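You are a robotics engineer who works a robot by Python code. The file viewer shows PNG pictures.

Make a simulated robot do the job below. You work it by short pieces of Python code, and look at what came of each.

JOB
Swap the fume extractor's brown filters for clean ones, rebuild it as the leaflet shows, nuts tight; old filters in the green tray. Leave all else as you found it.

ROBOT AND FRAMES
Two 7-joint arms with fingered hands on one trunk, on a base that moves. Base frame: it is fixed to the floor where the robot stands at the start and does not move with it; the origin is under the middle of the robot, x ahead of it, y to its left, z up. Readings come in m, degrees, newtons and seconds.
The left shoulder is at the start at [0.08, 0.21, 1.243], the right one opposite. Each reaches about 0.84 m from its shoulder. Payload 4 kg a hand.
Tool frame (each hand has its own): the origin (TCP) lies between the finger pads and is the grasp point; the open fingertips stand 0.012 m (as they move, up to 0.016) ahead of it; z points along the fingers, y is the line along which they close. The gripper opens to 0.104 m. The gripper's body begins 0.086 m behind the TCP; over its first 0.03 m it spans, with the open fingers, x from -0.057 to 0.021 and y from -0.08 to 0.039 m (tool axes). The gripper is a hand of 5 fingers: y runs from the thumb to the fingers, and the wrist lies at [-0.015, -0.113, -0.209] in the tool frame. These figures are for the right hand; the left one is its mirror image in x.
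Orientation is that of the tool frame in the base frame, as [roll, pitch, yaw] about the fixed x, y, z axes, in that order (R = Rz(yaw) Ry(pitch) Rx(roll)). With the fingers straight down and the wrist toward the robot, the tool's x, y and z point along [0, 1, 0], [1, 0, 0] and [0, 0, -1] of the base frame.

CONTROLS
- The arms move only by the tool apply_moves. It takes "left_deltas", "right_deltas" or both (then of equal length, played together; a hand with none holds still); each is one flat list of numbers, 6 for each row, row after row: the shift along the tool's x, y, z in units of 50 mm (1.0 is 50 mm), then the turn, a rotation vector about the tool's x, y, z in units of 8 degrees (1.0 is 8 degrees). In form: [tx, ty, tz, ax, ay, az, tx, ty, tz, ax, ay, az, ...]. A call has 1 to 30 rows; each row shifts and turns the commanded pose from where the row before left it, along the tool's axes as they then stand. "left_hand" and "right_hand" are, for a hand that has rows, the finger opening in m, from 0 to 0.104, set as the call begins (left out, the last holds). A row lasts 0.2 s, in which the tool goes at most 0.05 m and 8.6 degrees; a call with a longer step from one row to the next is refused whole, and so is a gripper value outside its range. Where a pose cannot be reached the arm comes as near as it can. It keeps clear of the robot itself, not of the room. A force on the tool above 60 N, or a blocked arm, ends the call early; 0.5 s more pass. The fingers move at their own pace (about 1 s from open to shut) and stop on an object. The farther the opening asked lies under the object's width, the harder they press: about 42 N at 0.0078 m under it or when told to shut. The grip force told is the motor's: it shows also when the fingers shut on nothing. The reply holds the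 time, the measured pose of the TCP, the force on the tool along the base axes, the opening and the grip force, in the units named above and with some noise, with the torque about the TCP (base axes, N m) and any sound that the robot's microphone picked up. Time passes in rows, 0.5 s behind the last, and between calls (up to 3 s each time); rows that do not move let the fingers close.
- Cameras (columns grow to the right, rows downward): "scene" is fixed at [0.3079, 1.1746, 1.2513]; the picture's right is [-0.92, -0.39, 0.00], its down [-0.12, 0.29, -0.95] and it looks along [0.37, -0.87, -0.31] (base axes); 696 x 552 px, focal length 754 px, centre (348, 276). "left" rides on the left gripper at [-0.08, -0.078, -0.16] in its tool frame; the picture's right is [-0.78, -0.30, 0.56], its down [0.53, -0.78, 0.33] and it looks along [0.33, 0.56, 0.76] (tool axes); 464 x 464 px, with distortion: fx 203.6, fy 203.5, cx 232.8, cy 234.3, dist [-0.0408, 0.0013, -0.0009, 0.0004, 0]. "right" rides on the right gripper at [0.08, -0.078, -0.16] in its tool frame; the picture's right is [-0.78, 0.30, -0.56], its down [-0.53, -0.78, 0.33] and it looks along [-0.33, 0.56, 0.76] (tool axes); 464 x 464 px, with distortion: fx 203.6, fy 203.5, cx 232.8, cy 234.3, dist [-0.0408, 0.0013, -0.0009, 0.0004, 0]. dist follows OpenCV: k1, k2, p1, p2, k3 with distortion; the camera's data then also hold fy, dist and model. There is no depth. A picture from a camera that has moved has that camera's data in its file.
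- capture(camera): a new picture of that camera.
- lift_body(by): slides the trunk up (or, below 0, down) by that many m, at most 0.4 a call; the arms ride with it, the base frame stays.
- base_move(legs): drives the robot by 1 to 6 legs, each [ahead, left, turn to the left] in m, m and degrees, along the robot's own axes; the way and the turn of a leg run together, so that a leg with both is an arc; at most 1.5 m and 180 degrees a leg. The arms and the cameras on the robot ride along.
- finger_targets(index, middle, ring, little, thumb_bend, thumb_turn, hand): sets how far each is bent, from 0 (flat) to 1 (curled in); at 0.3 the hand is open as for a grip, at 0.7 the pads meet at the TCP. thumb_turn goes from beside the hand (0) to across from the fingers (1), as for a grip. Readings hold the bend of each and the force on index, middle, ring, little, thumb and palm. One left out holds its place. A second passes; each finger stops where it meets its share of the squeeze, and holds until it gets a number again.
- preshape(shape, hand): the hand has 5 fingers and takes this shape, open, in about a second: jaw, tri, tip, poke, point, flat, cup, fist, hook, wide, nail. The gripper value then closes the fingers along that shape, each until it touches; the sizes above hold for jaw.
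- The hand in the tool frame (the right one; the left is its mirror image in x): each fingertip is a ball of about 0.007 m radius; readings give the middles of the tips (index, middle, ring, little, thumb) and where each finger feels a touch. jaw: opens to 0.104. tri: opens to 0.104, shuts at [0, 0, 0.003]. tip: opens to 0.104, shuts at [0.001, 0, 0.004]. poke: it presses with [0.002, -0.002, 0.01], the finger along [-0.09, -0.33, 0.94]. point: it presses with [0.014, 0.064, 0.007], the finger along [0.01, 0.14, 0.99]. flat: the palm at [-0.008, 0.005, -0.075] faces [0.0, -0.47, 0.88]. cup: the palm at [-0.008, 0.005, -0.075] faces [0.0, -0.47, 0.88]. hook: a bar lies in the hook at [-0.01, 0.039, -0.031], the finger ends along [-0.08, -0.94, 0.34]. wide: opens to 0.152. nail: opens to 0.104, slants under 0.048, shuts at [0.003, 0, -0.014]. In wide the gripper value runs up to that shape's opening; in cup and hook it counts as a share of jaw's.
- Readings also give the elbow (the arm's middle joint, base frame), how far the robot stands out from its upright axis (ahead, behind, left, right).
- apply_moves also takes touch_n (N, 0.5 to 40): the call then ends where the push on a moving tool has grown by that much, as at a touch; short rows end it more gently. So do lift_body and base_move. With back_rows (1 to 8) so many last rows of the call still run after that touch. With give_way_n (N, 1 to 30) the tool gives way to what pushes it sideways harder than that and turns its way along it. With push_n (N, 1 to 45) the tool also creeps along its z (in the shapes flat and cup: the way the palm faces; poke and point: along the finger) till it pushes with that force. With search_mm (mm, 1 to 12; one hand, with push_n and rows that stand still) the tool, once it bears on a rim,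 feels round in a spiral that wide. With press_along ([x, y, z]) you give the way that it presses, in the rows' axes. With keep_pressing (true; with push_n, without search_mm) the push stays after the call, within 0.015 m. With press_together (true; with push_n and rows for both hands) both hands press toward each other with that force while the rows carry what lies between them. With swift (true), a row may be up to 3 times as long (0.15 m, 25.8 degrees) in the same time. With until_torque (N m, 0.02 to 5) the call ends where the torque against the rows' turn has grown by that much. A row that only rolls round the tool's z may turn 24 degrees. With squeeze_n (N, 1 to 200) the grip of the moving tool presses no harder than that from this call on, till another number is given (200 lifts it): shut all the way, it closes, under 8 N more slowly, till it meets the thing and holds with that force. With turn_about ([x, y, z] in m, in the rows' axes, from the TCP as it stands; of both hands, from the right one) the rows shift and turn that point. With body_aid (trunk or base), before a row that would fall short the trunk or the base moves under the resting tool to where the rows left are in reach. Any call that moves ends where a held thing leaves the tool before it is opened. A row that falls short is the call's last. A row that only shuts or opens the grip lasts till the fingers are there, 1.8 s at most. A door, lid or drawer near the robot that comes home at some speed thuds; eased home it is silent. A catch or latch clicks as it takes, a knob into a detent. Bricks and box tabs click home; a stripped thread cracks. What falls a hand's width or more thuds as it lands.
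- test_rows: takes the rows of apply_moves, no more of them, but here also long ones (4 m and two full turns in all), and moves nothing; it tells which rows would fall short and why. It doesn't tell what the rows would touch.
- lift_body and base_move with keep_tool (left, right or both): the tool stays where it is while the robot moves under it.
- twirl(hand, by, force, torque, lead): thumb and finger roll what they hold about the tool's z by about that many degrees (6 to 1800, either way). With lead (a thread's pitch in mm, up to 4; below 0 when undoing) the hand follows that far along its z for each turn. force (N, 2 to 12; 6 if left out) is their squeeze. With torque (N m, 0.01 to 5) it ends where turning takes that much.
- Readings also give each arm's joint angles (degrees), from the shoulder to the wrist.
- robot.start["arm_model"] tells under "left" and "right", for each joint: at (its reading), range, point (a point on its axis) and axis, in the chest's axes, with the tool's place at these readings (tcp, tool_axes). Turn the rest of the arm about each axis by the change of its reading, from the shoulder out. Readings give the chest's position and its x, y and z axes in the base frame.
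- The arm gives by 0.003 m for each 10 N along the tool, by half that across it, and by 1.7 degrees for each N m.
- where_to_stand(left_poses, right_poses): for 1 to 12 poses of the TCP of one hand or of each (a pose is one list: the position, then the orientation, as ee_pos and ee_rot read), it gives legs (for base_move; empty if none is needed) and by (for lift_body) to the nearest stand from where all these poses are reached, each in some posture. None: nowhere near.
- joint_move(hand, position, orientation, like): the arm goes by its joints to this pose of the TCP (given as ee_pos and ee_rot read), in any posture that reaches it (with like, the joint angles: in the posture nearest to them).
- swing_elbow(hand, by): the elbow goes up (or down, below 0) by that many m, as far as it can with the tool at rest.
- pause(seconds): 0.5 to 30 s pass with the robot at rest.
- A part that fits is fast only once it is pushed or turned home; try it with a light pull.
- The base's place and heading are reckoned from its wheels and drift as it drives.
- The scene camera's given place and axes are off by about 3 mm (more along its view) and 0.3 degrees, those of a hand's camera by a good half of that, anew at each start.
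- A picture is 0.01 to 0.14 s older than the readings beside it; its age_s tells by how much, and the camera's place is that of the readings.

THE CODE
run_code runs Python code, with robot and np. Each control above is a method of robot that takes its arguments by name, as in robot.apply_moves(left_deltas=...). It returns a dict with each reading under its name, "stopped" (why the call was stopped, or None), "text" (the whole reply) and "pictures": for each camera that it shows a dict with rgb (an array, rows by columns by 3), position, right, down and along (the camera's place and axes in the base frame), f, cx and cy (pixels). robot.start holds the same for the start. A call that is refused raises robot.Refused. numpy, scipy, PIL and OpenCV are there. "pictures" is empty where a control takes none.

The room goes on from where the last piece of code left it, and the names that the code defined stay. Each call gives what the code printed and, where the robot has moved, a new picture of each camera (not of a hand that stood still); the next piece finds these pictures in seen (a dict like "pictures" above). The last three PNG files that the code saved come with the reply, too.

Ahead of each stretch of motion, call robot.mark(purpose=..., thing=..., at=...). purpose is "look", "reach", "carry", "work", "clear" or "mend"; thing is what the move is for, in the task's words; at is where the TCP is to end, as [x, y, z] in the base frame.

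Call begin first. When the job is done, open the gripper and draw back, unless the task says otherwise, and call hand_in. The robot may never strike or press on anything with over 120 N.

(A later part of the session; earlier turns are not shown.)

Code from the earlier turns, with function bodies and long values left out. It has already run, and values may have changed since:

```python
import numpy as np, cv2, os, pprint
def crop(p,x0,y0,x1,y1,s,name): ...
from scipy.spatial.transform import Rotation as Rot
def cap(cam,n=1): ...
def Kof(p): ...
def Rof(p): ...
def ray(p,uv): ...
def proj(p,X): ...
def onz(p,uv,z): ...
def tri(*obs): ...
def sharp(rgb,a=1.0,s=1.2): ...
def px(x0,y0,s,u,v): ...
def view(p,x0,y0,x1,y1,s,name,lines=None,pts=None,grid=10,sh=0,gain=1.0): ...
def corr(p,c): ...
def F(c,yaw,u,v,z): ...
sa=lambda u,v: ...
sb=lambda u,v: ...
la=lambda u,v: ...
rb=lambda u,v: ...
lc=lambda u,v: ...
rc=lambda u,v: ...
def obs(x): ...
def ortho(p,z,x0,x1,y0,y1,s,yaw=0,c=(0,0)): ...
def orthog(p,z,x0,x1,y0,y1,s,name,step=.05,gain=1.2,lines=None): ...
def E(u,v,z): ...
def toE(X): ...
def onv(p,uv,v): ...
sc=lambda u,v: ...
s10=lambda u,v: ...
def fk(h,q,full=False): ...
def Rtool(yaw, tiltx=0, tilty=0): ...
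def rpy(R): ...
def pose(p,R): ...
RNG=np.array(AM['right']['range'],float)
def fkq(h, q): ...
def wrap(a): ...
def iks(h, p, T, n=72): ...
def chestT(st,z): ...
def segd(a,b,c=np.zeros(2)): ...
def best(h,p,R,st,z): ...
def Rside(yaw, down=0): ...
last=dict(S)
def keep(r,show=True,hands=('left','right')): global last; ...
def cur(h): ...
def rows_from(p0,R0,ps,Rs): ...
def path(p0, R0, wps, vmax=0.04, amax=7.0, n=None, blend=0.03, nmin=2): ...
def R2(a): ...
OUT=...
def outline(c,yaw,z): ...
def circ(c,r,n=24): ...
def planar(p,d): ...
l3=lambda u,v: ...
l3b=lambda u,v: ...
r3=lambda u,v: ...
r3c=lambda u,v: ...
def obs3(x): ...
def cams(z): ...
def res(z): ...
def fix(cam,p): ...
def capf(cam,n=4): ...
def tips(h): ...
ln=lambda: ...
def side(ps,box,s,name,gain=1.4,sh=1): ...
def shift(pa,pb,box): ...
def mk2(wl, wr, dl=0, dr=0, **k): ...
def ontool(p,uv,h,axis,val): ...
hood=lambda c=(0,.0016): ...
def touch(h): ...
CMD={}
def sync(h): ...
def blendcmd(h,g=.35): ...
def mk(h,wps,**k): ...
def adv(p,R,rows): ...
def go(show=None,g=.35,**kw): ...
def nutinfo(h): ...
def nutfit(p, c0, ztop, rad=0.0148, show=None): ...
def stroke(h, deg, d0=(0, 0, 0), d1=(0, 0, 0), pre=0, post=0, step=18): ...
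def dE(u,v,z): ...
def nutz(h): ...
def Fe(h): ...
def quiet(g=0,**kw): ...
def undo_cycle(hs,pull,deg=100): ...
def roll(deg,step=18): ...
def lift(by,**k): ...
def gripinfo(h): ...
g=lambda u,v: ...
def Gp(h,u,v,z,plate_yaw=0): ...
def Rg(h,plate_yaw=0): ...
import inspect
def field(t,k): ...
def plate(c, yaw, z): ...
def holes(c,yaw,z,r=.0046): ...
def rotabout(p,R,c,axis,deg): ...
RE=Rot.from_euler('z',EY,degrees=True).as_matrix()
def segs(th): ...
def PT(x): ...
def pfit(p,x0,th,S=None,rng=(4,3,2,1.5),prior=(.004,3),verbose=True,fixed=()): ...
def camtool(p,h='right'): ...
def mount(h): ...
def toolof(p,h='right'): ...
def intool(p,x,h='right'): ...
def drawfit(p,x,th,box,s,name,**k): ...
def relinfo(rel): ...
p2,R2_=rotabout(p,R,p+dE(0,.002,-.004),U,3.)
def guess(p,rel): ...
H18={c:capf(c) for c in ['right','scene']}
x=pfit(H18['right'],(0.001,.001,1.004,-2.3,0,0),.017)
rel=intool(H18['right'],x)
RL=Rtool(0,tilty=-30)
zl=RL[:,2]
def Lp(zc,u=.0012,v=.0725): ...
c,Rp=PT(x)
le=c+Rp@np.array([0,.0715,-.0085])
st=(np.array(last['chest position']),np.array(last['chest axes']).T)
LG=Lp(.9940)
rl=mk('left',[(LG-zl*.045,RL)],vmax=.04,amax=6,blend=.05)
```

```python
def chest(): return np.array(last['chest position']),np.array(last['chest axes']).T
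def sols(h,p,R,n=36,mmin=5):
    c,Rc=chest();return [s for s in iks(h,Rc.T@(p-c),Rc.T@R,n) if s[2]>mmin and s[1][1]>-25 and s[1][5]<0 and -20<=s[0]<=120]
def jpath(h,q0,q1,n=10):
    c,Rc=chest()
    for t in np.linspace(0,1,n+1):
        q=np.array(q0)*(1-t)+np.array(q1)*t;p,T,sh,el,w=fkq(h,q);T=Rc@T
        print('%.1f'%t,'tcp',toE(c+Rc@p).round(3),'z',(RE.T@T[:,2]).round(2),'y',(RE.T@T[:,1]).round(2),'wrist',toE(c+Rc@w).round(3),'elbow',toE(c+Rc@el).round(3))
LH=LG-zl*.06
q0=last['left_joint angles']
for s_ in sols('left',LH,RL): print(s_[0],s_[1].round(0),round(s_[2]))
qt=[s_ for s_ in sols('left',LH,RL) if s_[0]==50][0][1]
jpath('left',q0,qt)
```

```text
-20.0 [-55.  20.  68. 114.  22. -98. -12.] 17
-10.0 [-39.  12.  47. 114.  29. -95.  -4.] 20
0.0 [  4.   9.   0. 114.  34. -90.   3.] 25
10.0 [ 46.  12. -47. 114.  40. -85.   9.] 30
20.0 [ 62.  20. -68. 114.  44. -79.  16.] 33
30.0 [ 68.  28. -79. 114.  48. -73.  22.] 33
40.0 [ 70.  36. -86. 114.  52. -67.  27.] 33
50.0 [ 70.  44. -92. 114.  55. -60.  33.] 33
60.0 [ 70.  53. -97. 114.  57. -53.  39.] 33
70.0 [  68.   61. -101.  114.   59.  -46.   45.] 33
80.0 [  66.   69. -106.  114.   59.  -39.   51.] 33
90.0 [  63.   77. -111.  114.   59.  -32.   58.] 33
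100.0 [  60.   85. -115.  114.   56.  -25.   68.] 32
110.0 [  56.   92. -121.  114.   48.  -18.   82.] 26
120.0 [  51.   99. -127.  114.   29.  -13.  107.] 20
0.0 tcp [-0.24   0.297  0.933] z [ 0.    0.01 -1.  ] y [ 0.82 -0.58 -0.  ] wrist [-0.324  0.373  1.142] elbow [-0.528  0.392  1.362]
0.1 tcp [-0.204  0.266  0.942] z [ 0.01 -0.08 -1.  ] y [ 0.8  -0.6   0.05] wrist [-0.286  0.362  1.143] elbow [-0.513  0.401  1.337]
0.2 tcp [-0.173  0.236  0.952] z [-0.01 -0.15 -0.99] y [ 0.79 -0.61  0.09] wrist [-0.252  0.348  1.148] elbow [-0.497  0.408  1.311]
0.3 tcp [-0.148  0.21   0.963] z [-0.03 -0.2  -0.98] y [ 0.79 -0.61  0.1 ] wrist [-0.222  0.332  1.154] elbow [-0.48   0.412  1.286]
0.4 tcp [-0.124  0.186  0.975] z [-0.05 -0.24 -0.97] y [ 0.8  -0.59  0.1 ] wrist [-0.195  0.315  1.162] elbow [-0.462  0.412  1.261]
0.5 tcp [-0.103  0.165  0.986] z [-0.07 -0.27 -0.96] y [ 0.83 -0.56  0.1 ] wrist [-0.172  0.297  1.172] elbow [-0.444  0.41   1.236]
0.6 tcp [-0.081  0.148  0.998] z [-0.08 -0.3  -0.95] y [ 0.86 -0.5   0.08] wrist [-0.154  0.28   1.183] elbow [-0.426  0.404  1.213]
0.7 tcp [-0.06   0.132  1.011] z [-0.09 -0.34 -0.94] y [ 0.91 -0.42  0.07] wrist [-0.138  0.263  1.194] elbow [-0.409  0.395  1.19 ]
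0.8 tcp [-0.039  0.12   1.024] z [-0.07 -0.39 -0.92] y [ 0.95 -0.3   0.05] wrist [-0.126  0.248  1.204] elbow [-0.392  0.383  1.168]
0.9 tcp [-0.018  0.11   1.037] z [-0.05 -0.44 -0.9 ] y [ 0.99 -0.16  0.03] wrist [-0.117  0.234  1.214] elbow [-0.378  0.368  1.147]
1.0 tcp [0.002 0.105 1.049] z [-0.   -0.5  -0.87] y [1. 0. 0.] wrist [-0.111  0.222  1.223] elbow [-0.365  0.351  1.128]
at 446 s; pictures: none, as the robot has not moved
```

```python
robot.mark(purpose='reach',thing='the yellow frame, by its left ear',at=list(LG))
r=robot.joint_move(hand='left',position=[float(a) for a in LH],orientation=[float(a) for a in rpy(RL)],like=[float(a) for a in qt]);keep(r)
CMD['left']=(LH.copy(),RL.copy());blendcmd('left',.3)
H19={c:capf(c) for c in ['left','right','scene']}
x=pfit(H19['right'],x,.017);rel=intool(H19['right'],x);print(relinfo(rel))
drawfit(H19['left'],x,.017,(150,130,400,380),4,'a.png',pts=[LG]);drawfit(H19['scene'],x,.017,(300,100,520,310),4.5,'b.png',gain=1.4,pts=tips('left'))
print(robot.test_rows(left_deltas=mk('left',[(LG,RL)],vmax=.015))['text'])
```

```text
t 449.1 stopped: None
  left E [0.0035 0.1047 1.0505] rot [-179.9, 30.0, 102.9] F [-0.3, -0.2, -1.0] T [-0.01, 0.04, 0.01] w 0.043 g 0.0
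     q [71.3, 42.3, -91.1, 114.7, 54.1, -61.9, 31.6] elbow [-0.3678  0.3428  1.1233] ff [0.0, 0.0, 0.0, 0.0, 0.1, 0.1]
  right E [ 0.003  -0.0699  1.0022] rot [179.9, -8.0, 103.6] F [1.2, -2.4, -1.3] T [-0.08, -0.06, -0.03] w 0.0178 g 25.6
     q [17.9, -5.7, -46.9, 123.0, -22.7, -85.2, 38.9] elbow [-0.3042 -0.2802  1.0428] ff [13.9, 12.4, 0.1, 0.0, 25.8, 0.0]
  > stops so far: 1, the hardest at 72 N
  fit mm [   0.7    1.6 1005.7] deg [-1.77  0.44  0.05] n 103 / 107 med 0.12 px
ear in tool mm [ 3.5 -2.4 -4.6]  rot(u,v,z) [-9.49  0.38 -0.65]
every row is in reach
left fingertips at the last pose, as now bent (base frame): [[0.611, 0.396, 0.993], [0.57, 0.422, 1.033], [0.563, 0.438, 1.032], [0.558, 0.451, 1.033], [0.552, 0.384, 0.995]]
at 449 s; pictures: scene, left, a.png, b.png
```

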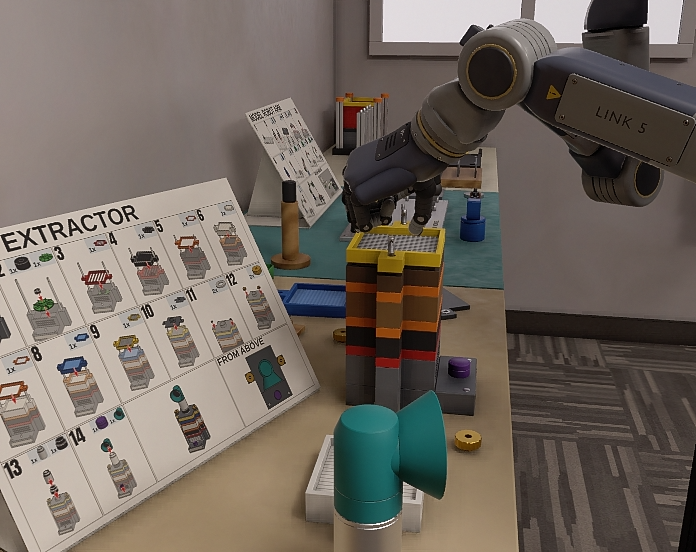

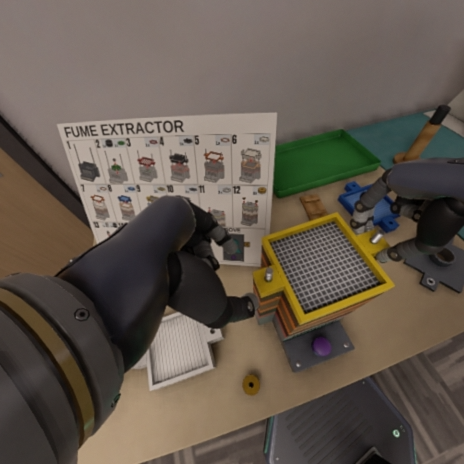

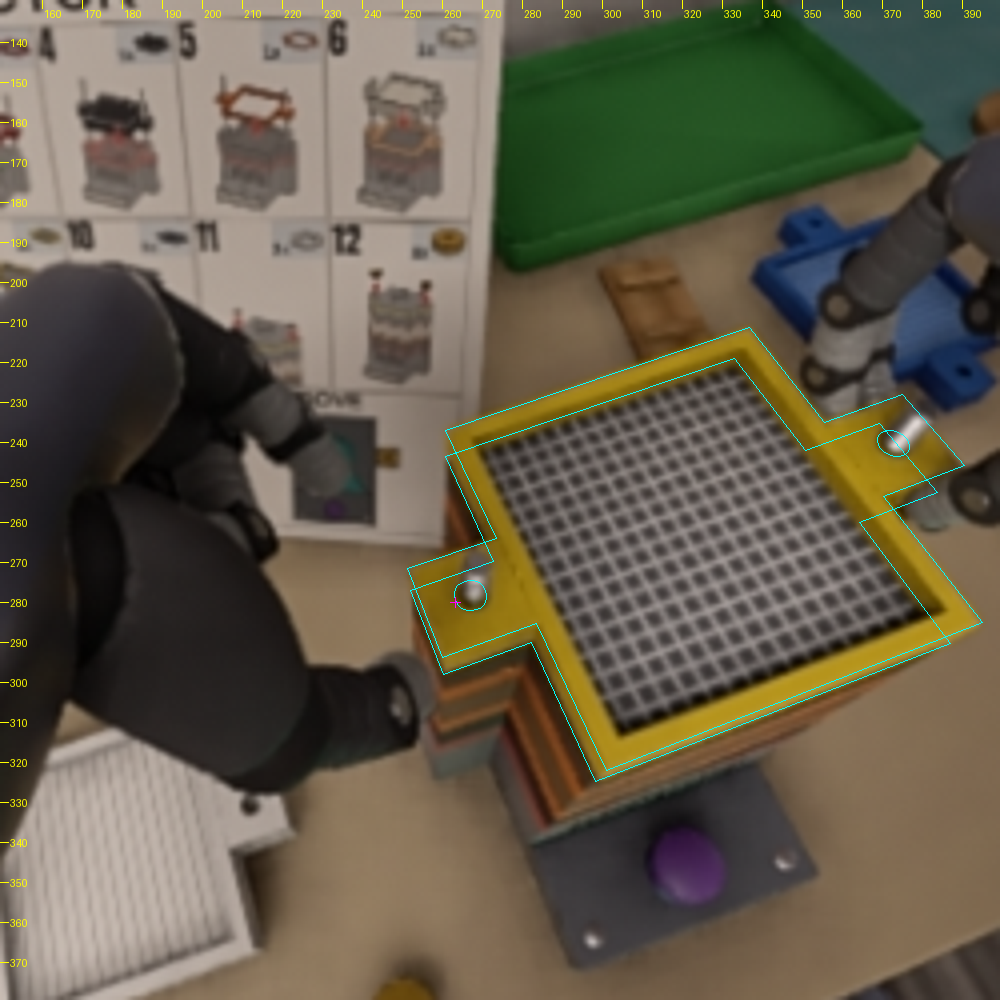

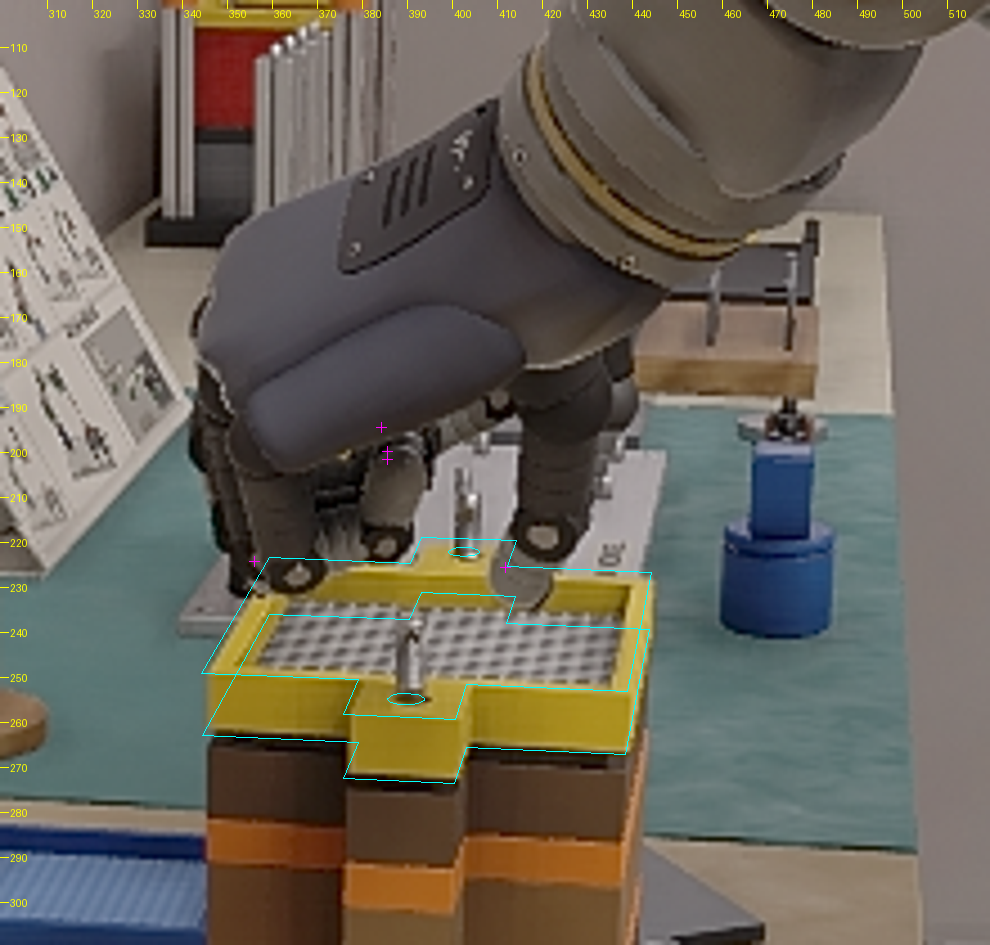

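```python
LG=Lp(.995)
p,R=CMD['right']
r=go(**mk2([(LG,RL)],[(p+dE(0,-.0006,0),Rot.from_euler('z',-.2,degrees=True).as_matrix()@R)],vmax=.015),g=.25)
if not r['stopped']:
    go(left_deltas=[0.]*24,left_hand=0.,squeeze_n=8,g=0);gripinfo('left');print(Fe('right'),last['right_finger forces'])
H20={c:capf(c) for c in ['left','right','scene']}
x=pfit(H20['right'],x,.017);rel=intool(H20['right'],x);print(relinfo(rel))
drawfit(H20['right'],x,.017,(0,110,260,340),4,'a.png')
```

```text
t 450.7 stopped: None
  left E [0.0021 0.0738 1.    ] rot [180.0, 30.0, 102.7] F [0.2, 0.2, 0.1] T [0.04, 0.04, -0.03] w 0.043 g 0.1
     q [73.3, 35.0, -100.4, 110.9, 44.6, -55.9, 30.9] elbow [-0.3743  0.311   1.0974] ff [0.0, 0.0, 0.1, 0.0, 0.0, 0.0]
  right E [ 0.003  -0.0699  1.0021] rot [179.9, -8.0, 103.6] F [1.1, -3.3, -1.6] T [-0.05, -0.03, -0.01] w 0.0178 g 26.0
     q [17.9, -5.7, -46.9, 123.0, -22.7, -85.3, 38.9] elbow [-0.3042 -0.2802  1.0428] ff [14.0, 12.3, 0.1, 0.0, 25.8, 0.1]
  > left joints allow a turn about the tool's z of: [190.0, -140.0]
  > right joints allow a turn about the tool's z of: [30.0, -260.0]
  > stops so far: 1, the hardest at 72 N
    left measured-commanded mm [-0.0735 -0.6903  1.5359] deg [ 0.   -0.   -0.21]
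    right measured-commanded mm [ 0.7985  1.518  -0.4593] deg [ 0.24 -0.34  0.84]
t 452.7 stopped: None
  left E [0.0023 0.0737 1.0002] rot [180.0, 30.0, 102.7] F [0.6, -0.2, -0.5] T [0.01, -0.01, 0.0] w 0.0241 g 7.7
     q [73.3, 35.0, -100.4, 110.9, 44.6, -55.9, 30.9] elbow [-0.3743  0.311   1.0974] ff [7.3, 0.0, 0.0, 0.0, 6.5, 0.0]
  > left joints allow a turn about the tool's z of: [190.0, -140.0]
  > stops so far: 1, the hardest at 72 N
    left measured-commanded mm [ 0.1175 -0.6599  1.3519] deg [ 0.   -0.   -0.16]
left_touch: [[-0.0004, 0.0131, 0.0041], -, -, -, [0.0004, -0.0142, 0.003]]
[[-0.0007, 0.0179, 0.0034], [0.0083, -0.0037, -0.056], [0.0247, -0.0072, -0.0629], [0.0365, -0.0063, -0.0684], [0.0003, -0.0201, 0.002]]
Fmean E [0.25 0.06 0.4 ] w 0.0241 g 7.7 [7.3, 0.0, 0.0, 0.0, 6.5, 0.0]
[ 0.2553 -2.3771 -1.27  ] [13.9, 12.4, 0.1, 0.1, 25.8, 0.1]
  fit mm [   0.9    1.7 1005.9] deg [-1.62  0.51  0.09] n 101 / 107 med 0.12 px
ear in tool mm [ 3.7 -2.4 -4.7]  rot(u,v,z) [-9.34  0.46 -0.49]
at 453 s; pictures: scene, left, a.png
```

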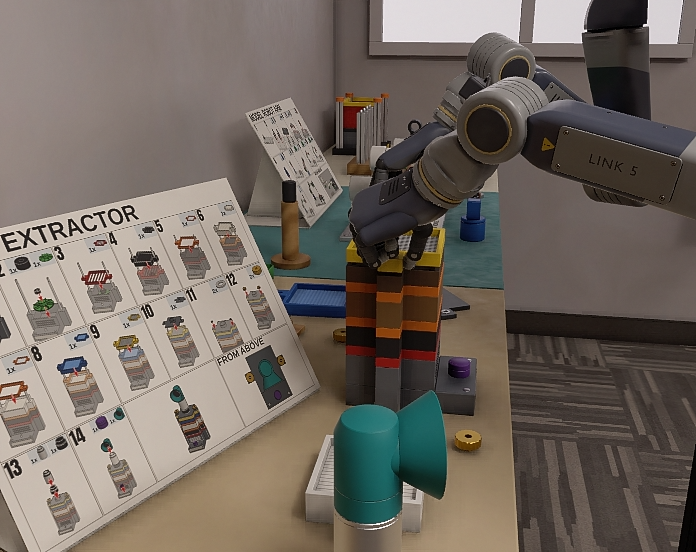

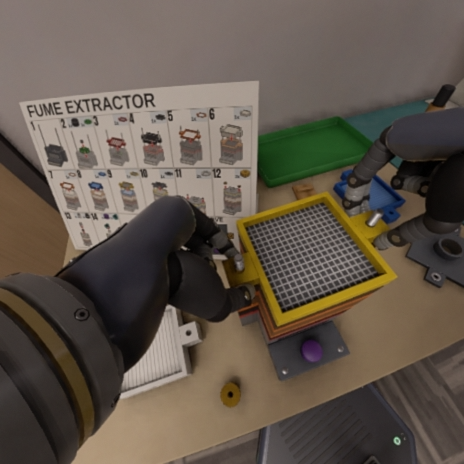

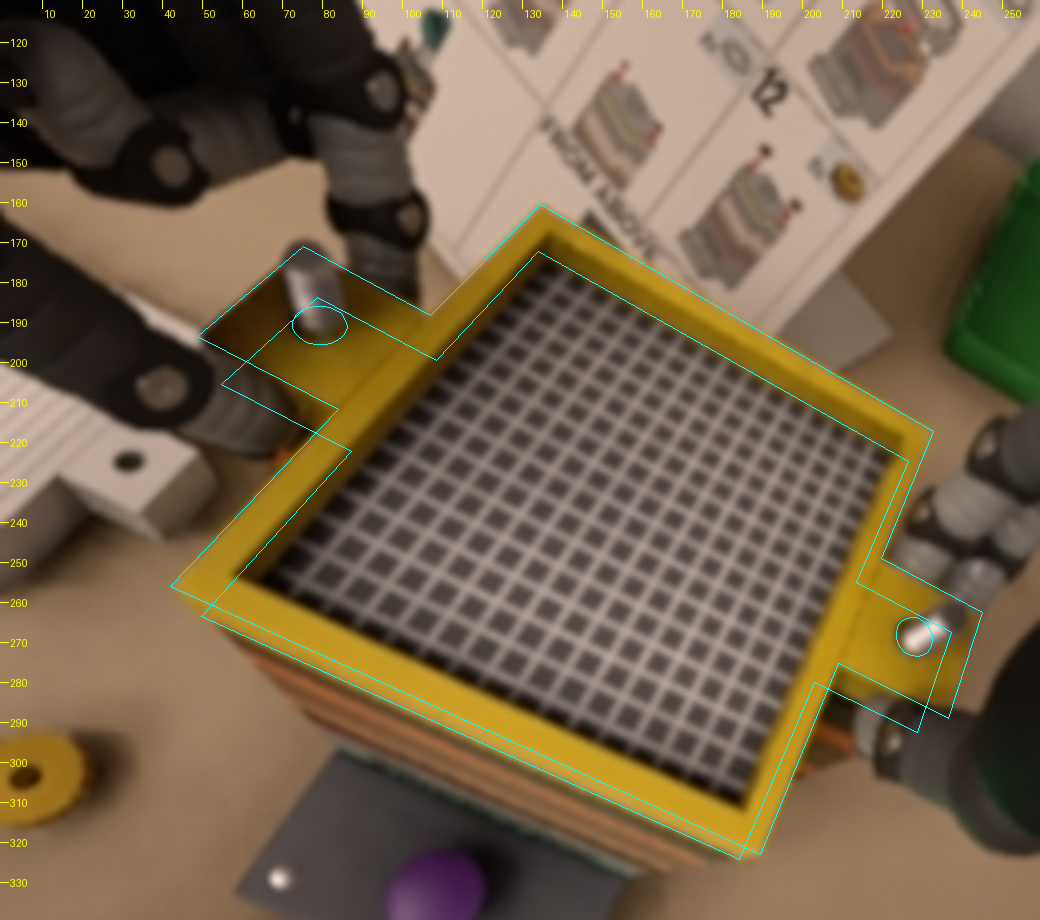

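```python
robot.mark(purpose='carry',thing='the yellow frame',at=list(E(-.02,-.25,.813)))
pl,Rl=CMD['left'];pr,Rr=CMD['right']
def both(dl,dr,n,Rl2=None,Rr2=None,post=0,pre=0):
    pl,Rl=CMD['left'];pr,Rr=CMD['right']
    return dict(left_deltas=[0.]*6*pre+mk('left',[(pl+dl,Rl if Rl2 is None else Rl2)],n=n)+[0.]*6*post,right_deltas=[0.]*6*pre+mk('right',[(pr+dr,Rr if Rr2 is None else Rr2)],n=n)+[0.]*6*post)
kw=both(dE(0,0,.043),dE(0,0,.043),10,post=2)
rl=np.reshape(kw['left_deltas'],(-1,6));rl[0,:3]+=Rl.T@dE(0,0,.002)/.05;rl[1,:3]+=Rl.T@dE(0,0,.0015)/.05;kw['left_deltas']=[float(a) for a in rl.ravel()]
rr=np.reshape(kw['right_deltas'],(-1,6));rr[0,:3]+=Rr.T@dE(0,-.0005,0)/.05;kw['right_deltas']=[float(a) for a in rr.ravel()]
r=go(**kw,touch_n=6,g=.1);print(Fe('left'),Fe('right'))
H21={c:capf(c) for c in ['left','right','scene']}
x=pfit(H21['right'],guess(H21['right'],rel)+[0,0,0,.8,0,0],.017);rel=intool(H21['right'],x);print(relinfo(rel))
drawfit(H21['right'],x,.017,(0,110,260,340),4,'a.png')
```

```text
t 455.6 stopped: None
  left E [0.0018 0.0732 1.0457] rot [180.0, 30.0, 102.6] F [-0.2, -2.0, -0.5] T [0.0, -0.01, -0.02] w 0.0235 g 8.5
     q [67.7, 38.1, -91.9, 116.1, 47.0, -63.2, 35.7] elbow [-0.357   0.3261  1.1086] ff [6.9, 0.1, 0.1, 0.1, 6.7, 0.1]
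  right E [ 0.0018 -0.07    1.0461] rot [179.9, -7.9, 103.4] F [0.1, 2.7, -0.9] T [-0.04, 0.0, 0.06] w 0.0182 g 26.3
     q [15.6, 4.5, -48.8, 127.4, -18.7, -98.5, 42.3] elbow [-0.2502 -0.284   1.0429] ff [13.4, 12.4, 0.0, 0.0, 25.8, 0.0]
  > left joints allow a turn about the tool's z of: [200.0, -130.0]
  > right joints allow a turn about the tool's z of: [20.0, -260.0]
  > stops so far: 1, the hardest at 72 N
    left measured-commanded mm [-0.4065 -1.1553  0.3519] deg [-0.   -0.   -0.26]
    right measured-commanded mm [-0.6602  1.5167  0.6555] deg [ 0.08 -0.27  0.43]
[-0.014  -2.7463 -0.25  ] [-0.1495  2.3016 -0.88  ]
  fit mm [  -1.1    1.7 1051.6] deg [-0.7   0.82  0.03] n 101 / 107 med 0.12 px
ear in tool mm [ 3.6 -2.4 -5. ]  rot(u,v,z) [-8.47  0.84 -0.5 ]
at 456 s; pictures: scene, right, left, a.png
```

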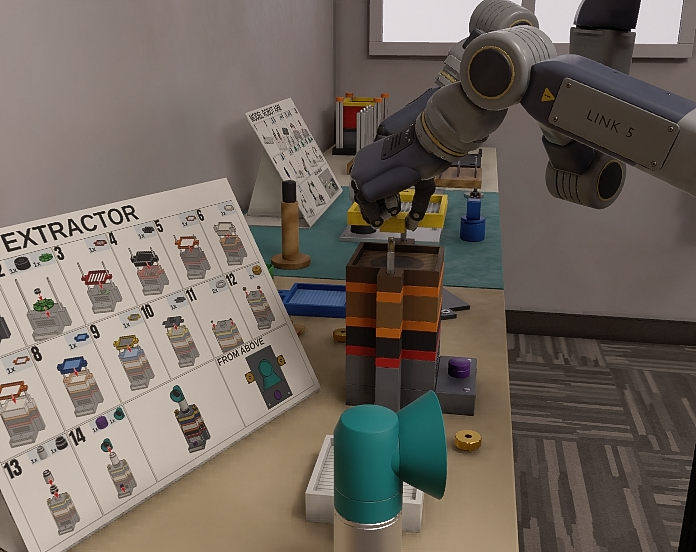

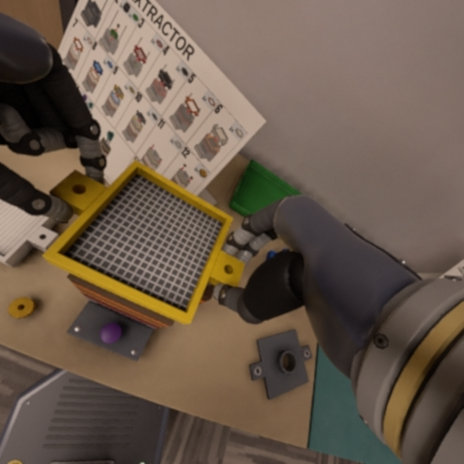

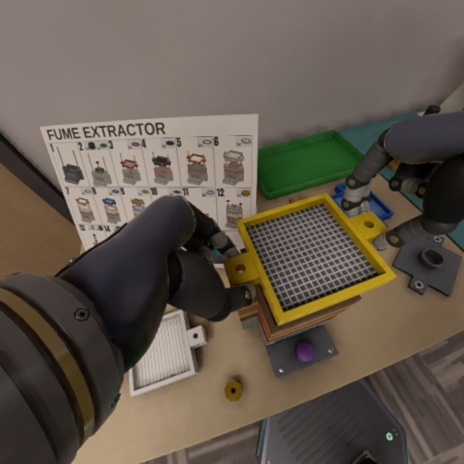

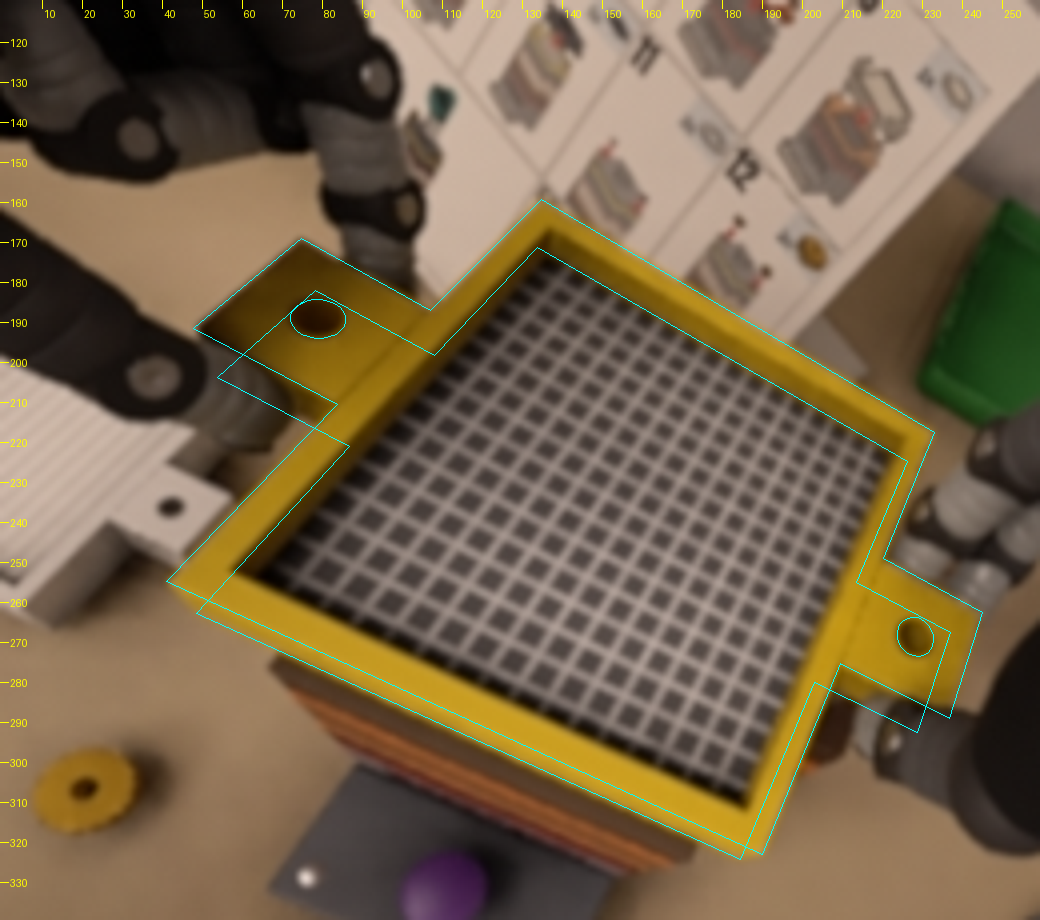

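```python
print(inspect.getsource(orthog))
def poly(c,yaw): 
    a=np.radians(yaw);return np.array(c[:2])+OUT@np.array([[np.cos(a),np.sin(a)],[-np.sin(a),np.cos(a)]])
def dens(P,step=.003):
    return np.vstack([np.linspace(P[i],P[i+1],max(2,int(np.linalg.norm(P[i+1]-P[i])/step))) for i in range(len(P)-1)])
from matplotlib.path import Path as MPath
```

```text
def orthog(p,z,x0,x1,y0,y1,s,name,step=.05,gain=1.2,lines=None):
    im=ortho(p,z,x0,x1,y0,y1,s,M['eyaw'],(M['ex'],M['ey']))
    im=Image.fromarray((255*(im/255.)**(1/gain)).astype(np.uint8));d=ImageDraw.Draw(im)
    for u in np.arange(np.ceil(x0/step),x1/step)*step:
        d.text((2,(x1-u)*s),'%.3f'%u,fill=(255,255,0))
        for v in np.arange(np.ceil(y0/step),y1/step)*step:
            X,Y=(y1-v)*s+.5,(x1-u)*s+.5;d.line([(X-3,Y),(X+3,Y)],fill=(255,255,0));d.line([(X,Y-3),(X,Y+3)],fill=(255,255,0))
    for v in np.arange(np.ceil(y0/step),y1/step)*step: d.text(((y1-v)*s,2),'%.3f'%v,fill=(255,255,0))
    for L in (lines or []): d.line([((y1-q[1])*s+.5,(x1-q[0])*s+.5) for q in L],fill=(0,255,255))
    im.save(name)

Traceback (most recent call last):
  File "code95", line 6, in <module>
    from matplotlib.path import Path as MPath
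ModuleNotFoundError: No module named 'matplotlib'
at 456 s; pictures: none, as the robot has not moved
```

```python
def sd(P,pts):  # signed distance of points to a polygon, > 0 outside
    C=(P[:-1]*1e3).astype(np.float32);return np.array([-cv2.pointPolygonTest(C,(float(a*1e3),float(b*1e3)),True) for a,b in pts])*1e-3
def c2(c,r): return circ((c[0],c[1],0),r)[:,:2]
def rect(u0,u1,v0,v1): return np.array([[u0,v0],[u0,v1],[u1,v1],[u1,v0],[u0,v0]])
OBS={'lid':poly((-.0154,-.3343),30),'nut':c2((.0987,-.146),.016),'stack':poly((0.001,0.001),0),'panel':rect(-.112,-.05,-.056,.056),'blue':poly((.163,-.292),91.9),'edge':rect(-.3,-.147,-.6,.6)}
def fing(c,yaw):
    a=np.radians(yaw);Q=np.array([[np.cos(a),np.sin(a)],[-np.sin(a),np.cos(a)]])
    return np.array(c)+rect(-.042,.050,-.090,-.055)@Q
res=[]
for yaw in range(-15,95,5):
    B=None
    for u in np.arange(-.07,.04,.005):
        for v in np.arange(-.21,-.14,.005):
            P=dens(poly((u,v),yaw),.01);Fq=dens(fing((u,v),yaw),.01)
            m=min(min(sd(o,P).min(),sd(o,Fq).min()) for o in OBS.values())
            if B is None or m>B[0]:B=(m,u,v)
    print(yaw,np.round(B,3))
orthog(H21['right'],.806,-.17,.3,-.45,0,2200,'a.png',lines=list(OBS.values()))
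```

```text
-15 [ 0.009 -0.06  -0.15 ]
-10 [ 0.01 -0.07 -0.15]
-5 [ 0.011 -0.045 -0.155]
0 [ 0.012 -0.055 -0.155]
5 [ 0.012 -0.065 -0.155]
10 [ 0.013 -0.07  -0.155]
15 [ 0.012 -0.065 -0.155]
20 [ 0.012 -0.065 -0.155]
25 [ 0.012 -0.06  -0.15 ]
30 [ 0.01  -0.06  -0.145]
35 [ 0.014 -0.05  -0.15 ]
40 [ 0.02  -0.05  -0.155]
45 [ 0.019 -0.05  -0.155]
50 [ 0.019 -0.05  -0.155]
55 [ 0.019 -0.025 -0.165]
60 [ 0.023 -0.045 -0.155]
65 [ 0.022 -0.04  -0.165]
70 [ 0.022 -0.04  -0.17 ]
75 [ 0.023 -0.04  -0.165]
80 [ 0.023 -0.035 -0.16 ]
85 [ 0.026 -0.035 -0.165]
90 [ 0.028 -0.035 -0.165]
at 456 s; pictures: a.png
```

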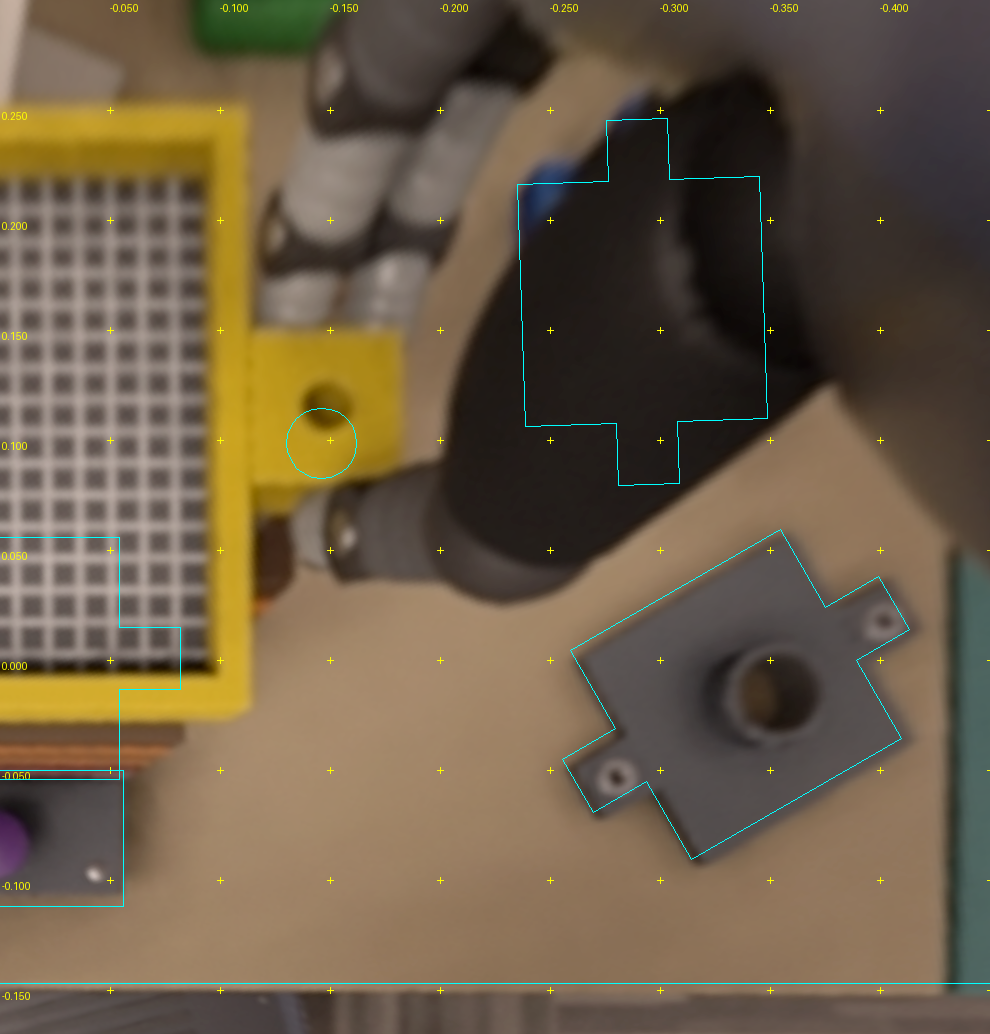

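```python
YEL_up=(CMD['right'][0].copy(),CMD['right'][1].copy(),CMD['left'][0].copy())
r=go(left_deltas=[0.]*18,left_hand=.046,g=0);print(Fe('left'),Fe('right'))
H22={c:capf(c) for c in ['left','right','scene']}
x=pfit(H22['right'],guess(H22['right'],rel),.017);rel=intool(H22['right'],x);print(relinfo(rel))
def relmean(ps,x,th,**k):
    xs=[pfit(p,x,th,verbose=False,**k) for p in ps];rs=[intool(p,y) for p,y in zip(ps,xs)]
    return np.mean([r[0] for r in rs],0),Rot.from_matrix([r[1] for r in rs]).mean().as_matrix()
def toolfor(rel,u,v,z,yaw,tu=0,tv=0):
    # tool pose that puts the held plate's top middle at (u,v,z), turned by yaw, tilted by tu about its own u axis
    Rp=RE@Rot.from_euler('z',yaw,degrees=True).as_matrix()@Rot.from_rotvec(np.radians([tu,tv,0])).as_matrix();R=Rp@rel[1].T
    return E(u,v,z)-R@rel[0],R
YP=(-.043,-.157,58)
w=[toolfor(rel,-.012,-.10,1.056,12),toolfor(rel,-.040,-.175,1.04,40),toolfor(rel,YP[0],YP[1]-.006,.96,YP[2]),toolfor(rel,YP[0],YP[1],.832,YP[2])]
rr=mk('right',w,vmax=.028,amax=5,blend=.04)
print(len(rr)//6,robot.test_rows(right_deltas=rr)['text'])
def sweep(h,rows,rel,th,top=1.025):
    p,R=CMD[h]
    for i,row in enumerate(np.reshape(rows,(-1,6))):
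        p,R=adv(p,R,row);c=p+R@rel[0];Rp=R@rel[1];O=np.array([toE(a) for a in c+np.c_[dens(OUT,.005),np.zeros(len(dens(OUT,.005)))-th]@Rp.T])
        print(i,'c',toE(c).round(3),'low %.3f'%O[:,2].min(),'stack %.3f'%sd(OBS['stack'],O[:,:2]).min(),'step %.0f'%(np.linalg.norm(row[:3])*50))
sweep('right',rr,rel,.017)
```

```text
t 457.4 stopped: None
  left E [0.0024 0.0735 1.0459] rot [180.0, 30.0, 102.7] F [0.3, 0.1, 0.6] T [0.0, 0.0, 0.02] w 0.0454 g 0.1
     q [67.6, 38.2, -91.7, 116.1, 46.9, -63.2, 35.8] elbow [-0.3581  0.3247  1.1061] ff [0.0, 0.1, 0.0, 0.1, 0.0, 0.0]
  > left joints allow a turn about the tool's z of: [200.0, -130.0]
  > stops so far: 1, the hardest at 72 N
    left measured-commanded mm [ 0.2332 -0.6642  0.5167] deg [ 0.   -0.   -0.13]
[ 0.0596 -0.8139 -0.09  ] [-0.112   0.7644 -0.92  ]
  fit mm [   0.6    0.7 1048.5] deg [-2.09  0.82 -0.27] n 103 / 107 med 0.13 px
ear in tool mm [ 3.5 -2.3 -4.7]  rot(u,v,z) [-9.82  0.7  -0.66]
19 every row is in reach
right fingertips at the last pose, as now bent (base frame): [[0.654, 0.157, 0.824], [0.671, 0.152, 0.821], [0.689, 0.121, 0.887], [0.701, 0.117, 0.89], [0.651, 0.12, 0.823]]
0 c [-0.    -0.008  1.049] low 1.029 stack -0.010 step 8
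1 c [-0.004 -0.033  1.051] low 1.032 stack -0.034 step 25
2 c [-0.007 -0.061  1.053] low 1.035 stack -0.053 step 28
3 c [-0.011 -0.086  1.054] low 1.037 stack -0.042 step 24
4 c [-0.016 -0.106  1.053] low 1.036 stack -0.029 step 18
5 c [-0.021 -0.12   1.051] low 1.034 stack -0.016 step 13
6 c [-0.026 -0.133  1.048] low 1.031 stack -0.013 step 11
7 c [-0.031 -0.147  1.046] low 1.029 stack -0.004 step 11
8 c [-0.036 -0.16   1.042] low 1.025 stack 0.008 step 10
9 c [-0.039 -0.168  1.032] low 1.015 stack 0.020 step 10
10 c [-0.041 -0.17   1.016] low 0.999 stack 0.028 step 16
11 c [-0.042 -0.168  0.995] low 0.978 stack 0.030 step 23
12 c [-0.043 -0.165  0.972] low 0.955 stack 0.030 step 24
13 c [-0.043 -0.163  0.947] low 0.930 stack 0.029 step 25
14 c [-0.043 -0.161  0.921] low 0.904 stack 0.028 step 27
15 c [-0.043 -0.16   0.893] low 0.876 stack 0.027 step 28
16 c [-0.043 -0.159  0.865] low 0.848 stack 0.026 step 28
17 c [-0.043 -0.157  0.84 ] low 0.823 stack 0.025 step 25
18 c [-0.043 -0.157  0.832] low 0.815 stack 0.025 step 8
at 457 s; pictures: scene, left
```

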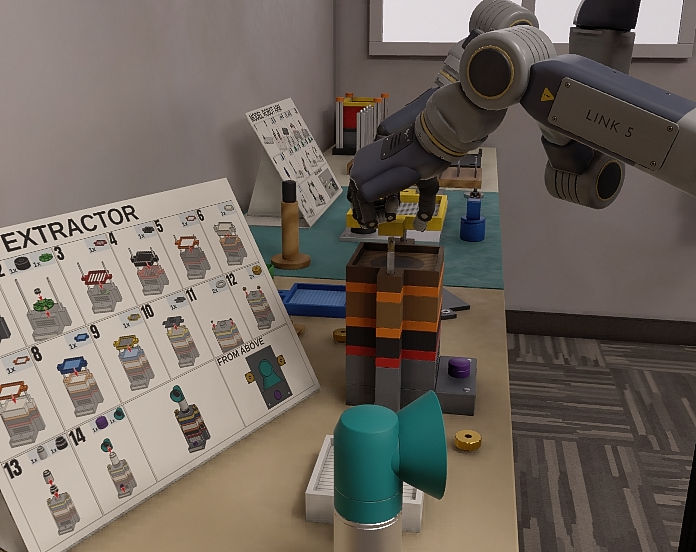

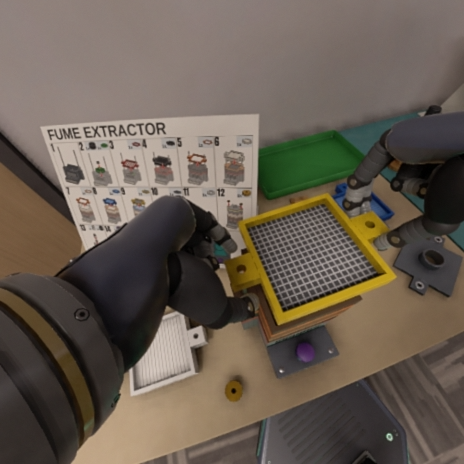

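```python
w=[toolfor(rel,0,-.04,1.064,0),toolfor(rel,-.036,-.175,1.056,36),toolfor(rel,YP[0],YP[1]-.006,.96,YP[2]),toolfor(rel,YP[0],YP[1],.830,YP[2])]
rr=mk('right',w,vmax=.028,amax=5.5,blend=.025);sweep('right',rr,rel,.017)
t=robot.test_rows(right_deltas=rr)['text'];print(t)
robot.mark(purpose='carry',thing='the yellow frame',at=list(toolfor(rel,YP[0],YP[1],.817,YP[2])[0]))
if t.startswith('every'):
    r=go(right_deltas=rr,g=.3);gripinfo('right')
    H23={c:capf(c) for c in ['left','right','scene']}
    x=pfit(H23['right'],guess(H23['right'],rel),.017,prior=(.003,3));rel=intool(H23['right'],x);print(relinfo(rel))
    drawfit(H23['right'],x,.017,(0,110,300,380),3.5,'a.png')
```

```text
0 c [ 0.001 -0.007  1.051] low 1.032 stack -0.009 step 8
1 c [-0.    -0.029  1.059] low 1.041 stack -0.030 step 23
2 c [-0.004 -0.051  1.063] low 1.046 stack -0.049 step 21
3 c [-0.009 -0.069  1.062] low 1.045 stack -0.049 step 18
4 c [-0.015 -0.089  1.061] low 1.044 stack -0.036 step 18
5 c [-0.02  -0.108  1.06 ] low 1.043 stack -0.022 step 18
6 c [-0.026 -0.129  1.059] low 1.042 stack -0.013 step 18
7 c [-0.03  -0.149  1.057] low 1.040 stack -0.003 step 18
8 c [-0.035 -0.166  1.052] low 1.035 stack 0.011 step 14
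9 c [-0.038 -0.172  1.037] low 1.020 stack 0.022 step 16
10 c [-0.04  -0.169  1.014] low 0.997 stack 0.026 step 24
11 c [-0.042 -0.166  0.991] low 0.974 stack 0.028 step 25
12 c [-0.043 -0.164  0.968] low 0.951 stack 0.029 step 25
13 c [-0.043 -0.162  0.942] low 0.925 stack 0.029 step 26
14 c [-0.043 -0.161  0.916] low 0.899 stack 0.028 step 27
15 c [-0.043 -0.16   0.889] low 0.872 stack 0.027 step 27
16 c [-0.043 -0.158  0.862] low 0.845 stack 0.026 step 27
17 c [-0.043 -0.157  0.838] low 0.821 stack 0.025 step 24
18 c [-0.043 -0.157  0.83 ] low 0.813 stack 0.025 step 8
every row is in reach
right fingertips at the last pose, as now bent (base frame): [[0.654, 0.157, 0.822], [0.671, 0.152, 0.819], [0.689, 0.121, 0.885], [0.701, 0.117, 0.888], [0.652, 0.12, 0.821]]
t 462.1 stopped: None
  right E [ 0.0189 -0.189   0.8259] rot [179.4, -9.8, 162.0] F [0.1, 0.0, -1.7] T [0.01, -0.09, -0.03] w 0.0187 g 25.5
     q [40.8, -2.8, -15.4, 86.0, 38.4, -80.0, -72.6] elbow [-0.2943 -0.257   1.0468] ff [12.6, 11.8, 0.0, 0.1, 24.2, 0.0]
  > right joints allow a turn about the tool's z of: [140.0, -140.0]
  > stops so far: 1, the hardest at 72 N
    right measured-commanded mm [-0.1232  3.9009  1.1047] deg [-0.16  0.04  0.38]
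right_touch: [[0.0081, 0.0129, 0.0034], [-0.0094, 0.0132, 0.0034], -, -, [-0.0006, -0.0146, 0.0025]]
[[0.0087, 0.0174, 0.0045], [-0.0099, 0.017, 0.0035], [-0.0253, -0.0051, -0.0659], [-0.0368, -0.0042, -0.0713], [0.0001, -0.0196, 0.0035]]
Fmean E [-0.11  0.76 -0.92] w 0.0187 g 25.5 [12.6, 11.8, 0.0, 0.1, 24.2, 0.0]
  fit mm [ -42.6 -152.1  829.2] deg [-0.43  0.81 59.4 ] n 105 / 107 med 0.16 px
ear in tool mm [ 3.   0.2 -2. ]  rot(u,v,z) [-9.66  1.5   0.33]
at 462 s; pictures: scene, right, a.png
```

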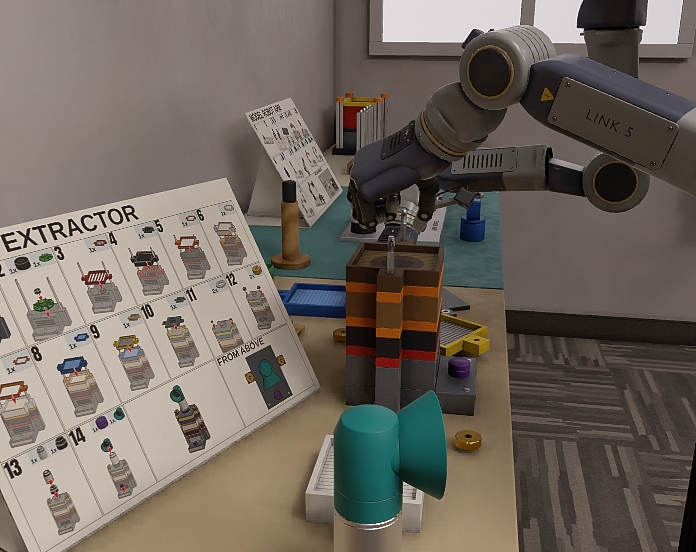

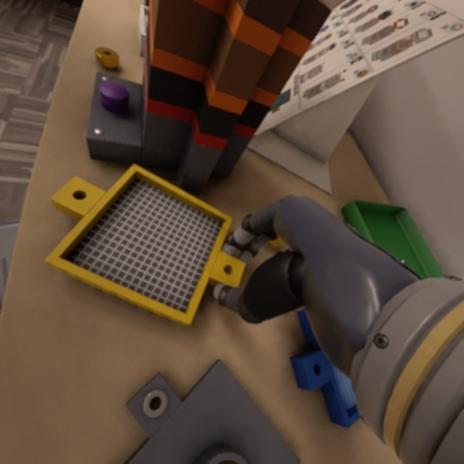

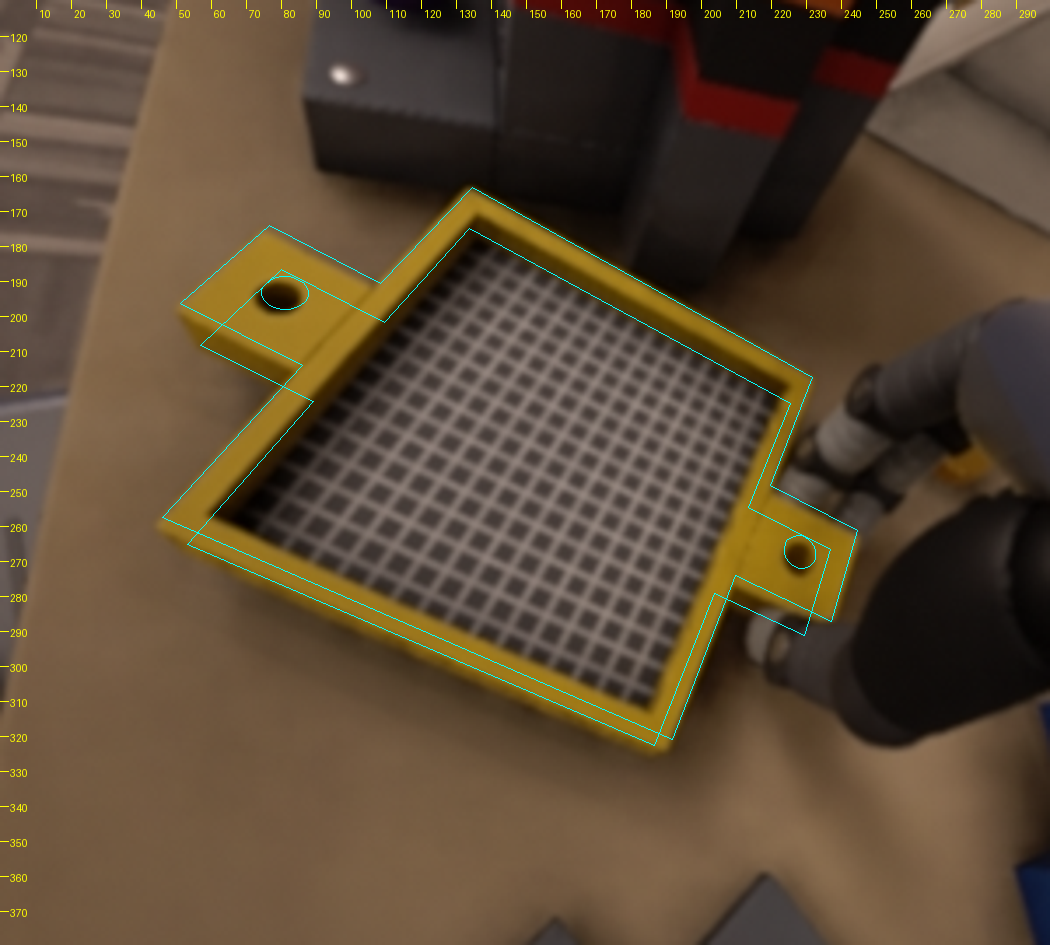

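```python
rel=intool(H22['right'],pfit(H22['right'],(0.0006,.0007,1.0485,-2.09,.8,-.27),.017,verbose=False))
x=pfit(H23['right'],guess(H23['right'],rel),.017,rng=(1.5,1.2,1));rel23=intool(H23['right'],x);print(relinfo(rel23))
p,R=CMD['right']
r=go(right_deltas=mk('right',[(p+[0,0,-.016],R)],vmax=.003),touch_n=2.5);gripinfo('right')
H24={c:capf(c) for c in ['right']}
x=pfit(H24['right'],guess(H24['right'],rel23),.017,rng=(2,1.5,1));rel24=intool(H24['right'],x);print(relinfo(rel24))
drawfit(H24['right'],x,.017,(0,110,300,380),3.5,'a.png')
```

```text
fit mm [ -42.9 -152.   831.2] deg [-2.06  2.38 58.83] n 83 / 107 med 0.12 px
ear in tool mm [ 3.8 -0.5 -4.8]  rot(u,v,z) [-10.27   3.53  -0.4 ]
t 464.0 stopped: stopped in row 7 (right hand): the force on the tool changed by as much as was asked; the commanded pose now lies on the row's line, as far along as the tool got
  right E [ 0.021  -0.19    0.8144] rot [179.4, -9.8, 162.0] F [0.7, -0.1, -1.2] T [-0.01, -0.06, 0.0] w 0.0187 g 25.9
     q [40.7, -2.7, -15.2, 83.6, 38.7, -78.3, -74.1] elbow [-0.2906 -0.2561  1.0465] ff [12.3, 13.1, 0.0, 0.0, 25.1, 0.1]
  > right joints allow a turn about the tool's z of: [140.0, -140.0]
  > stops so far: 1, the hardest at 72 N
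  > stopped in row 7 (right hand): the force on the tool changed by as much as was asked; the commanded pose now lies on the row's line, as far along as the tool got
right_touch: [[0.008, 0.0131, 0.0035], [-0.0098, 0.013, 0.0038], -, -, [-0.0015, -0.0156, 0.0022]]
[[0.0087, 0.0174, 0.0045], [-0.0099, 0.017, 0.0035], [-0.0253, -0.0051, -0.0659], [-0.0368, -0.0042, -0.0713], [-0.0014, -0.0204, 0.0028]]
Fmean E [-0.11  0.76 -0.92] w 0.0187 g 25.9 [12.3, 13.1, 0.0, 0.0, 25.1, 0.1]
  fit mm [ -42.8 -152.9  816. ] deg [-0.57  1.03 59.54] n 103 / 107 med 0.13 px
ear in tool mm [ 3.   0.  -1.9]  rot(u,v,z) [-9.75  1.65  0.48]
at 464 s; pictures: scene, right, a.png
```

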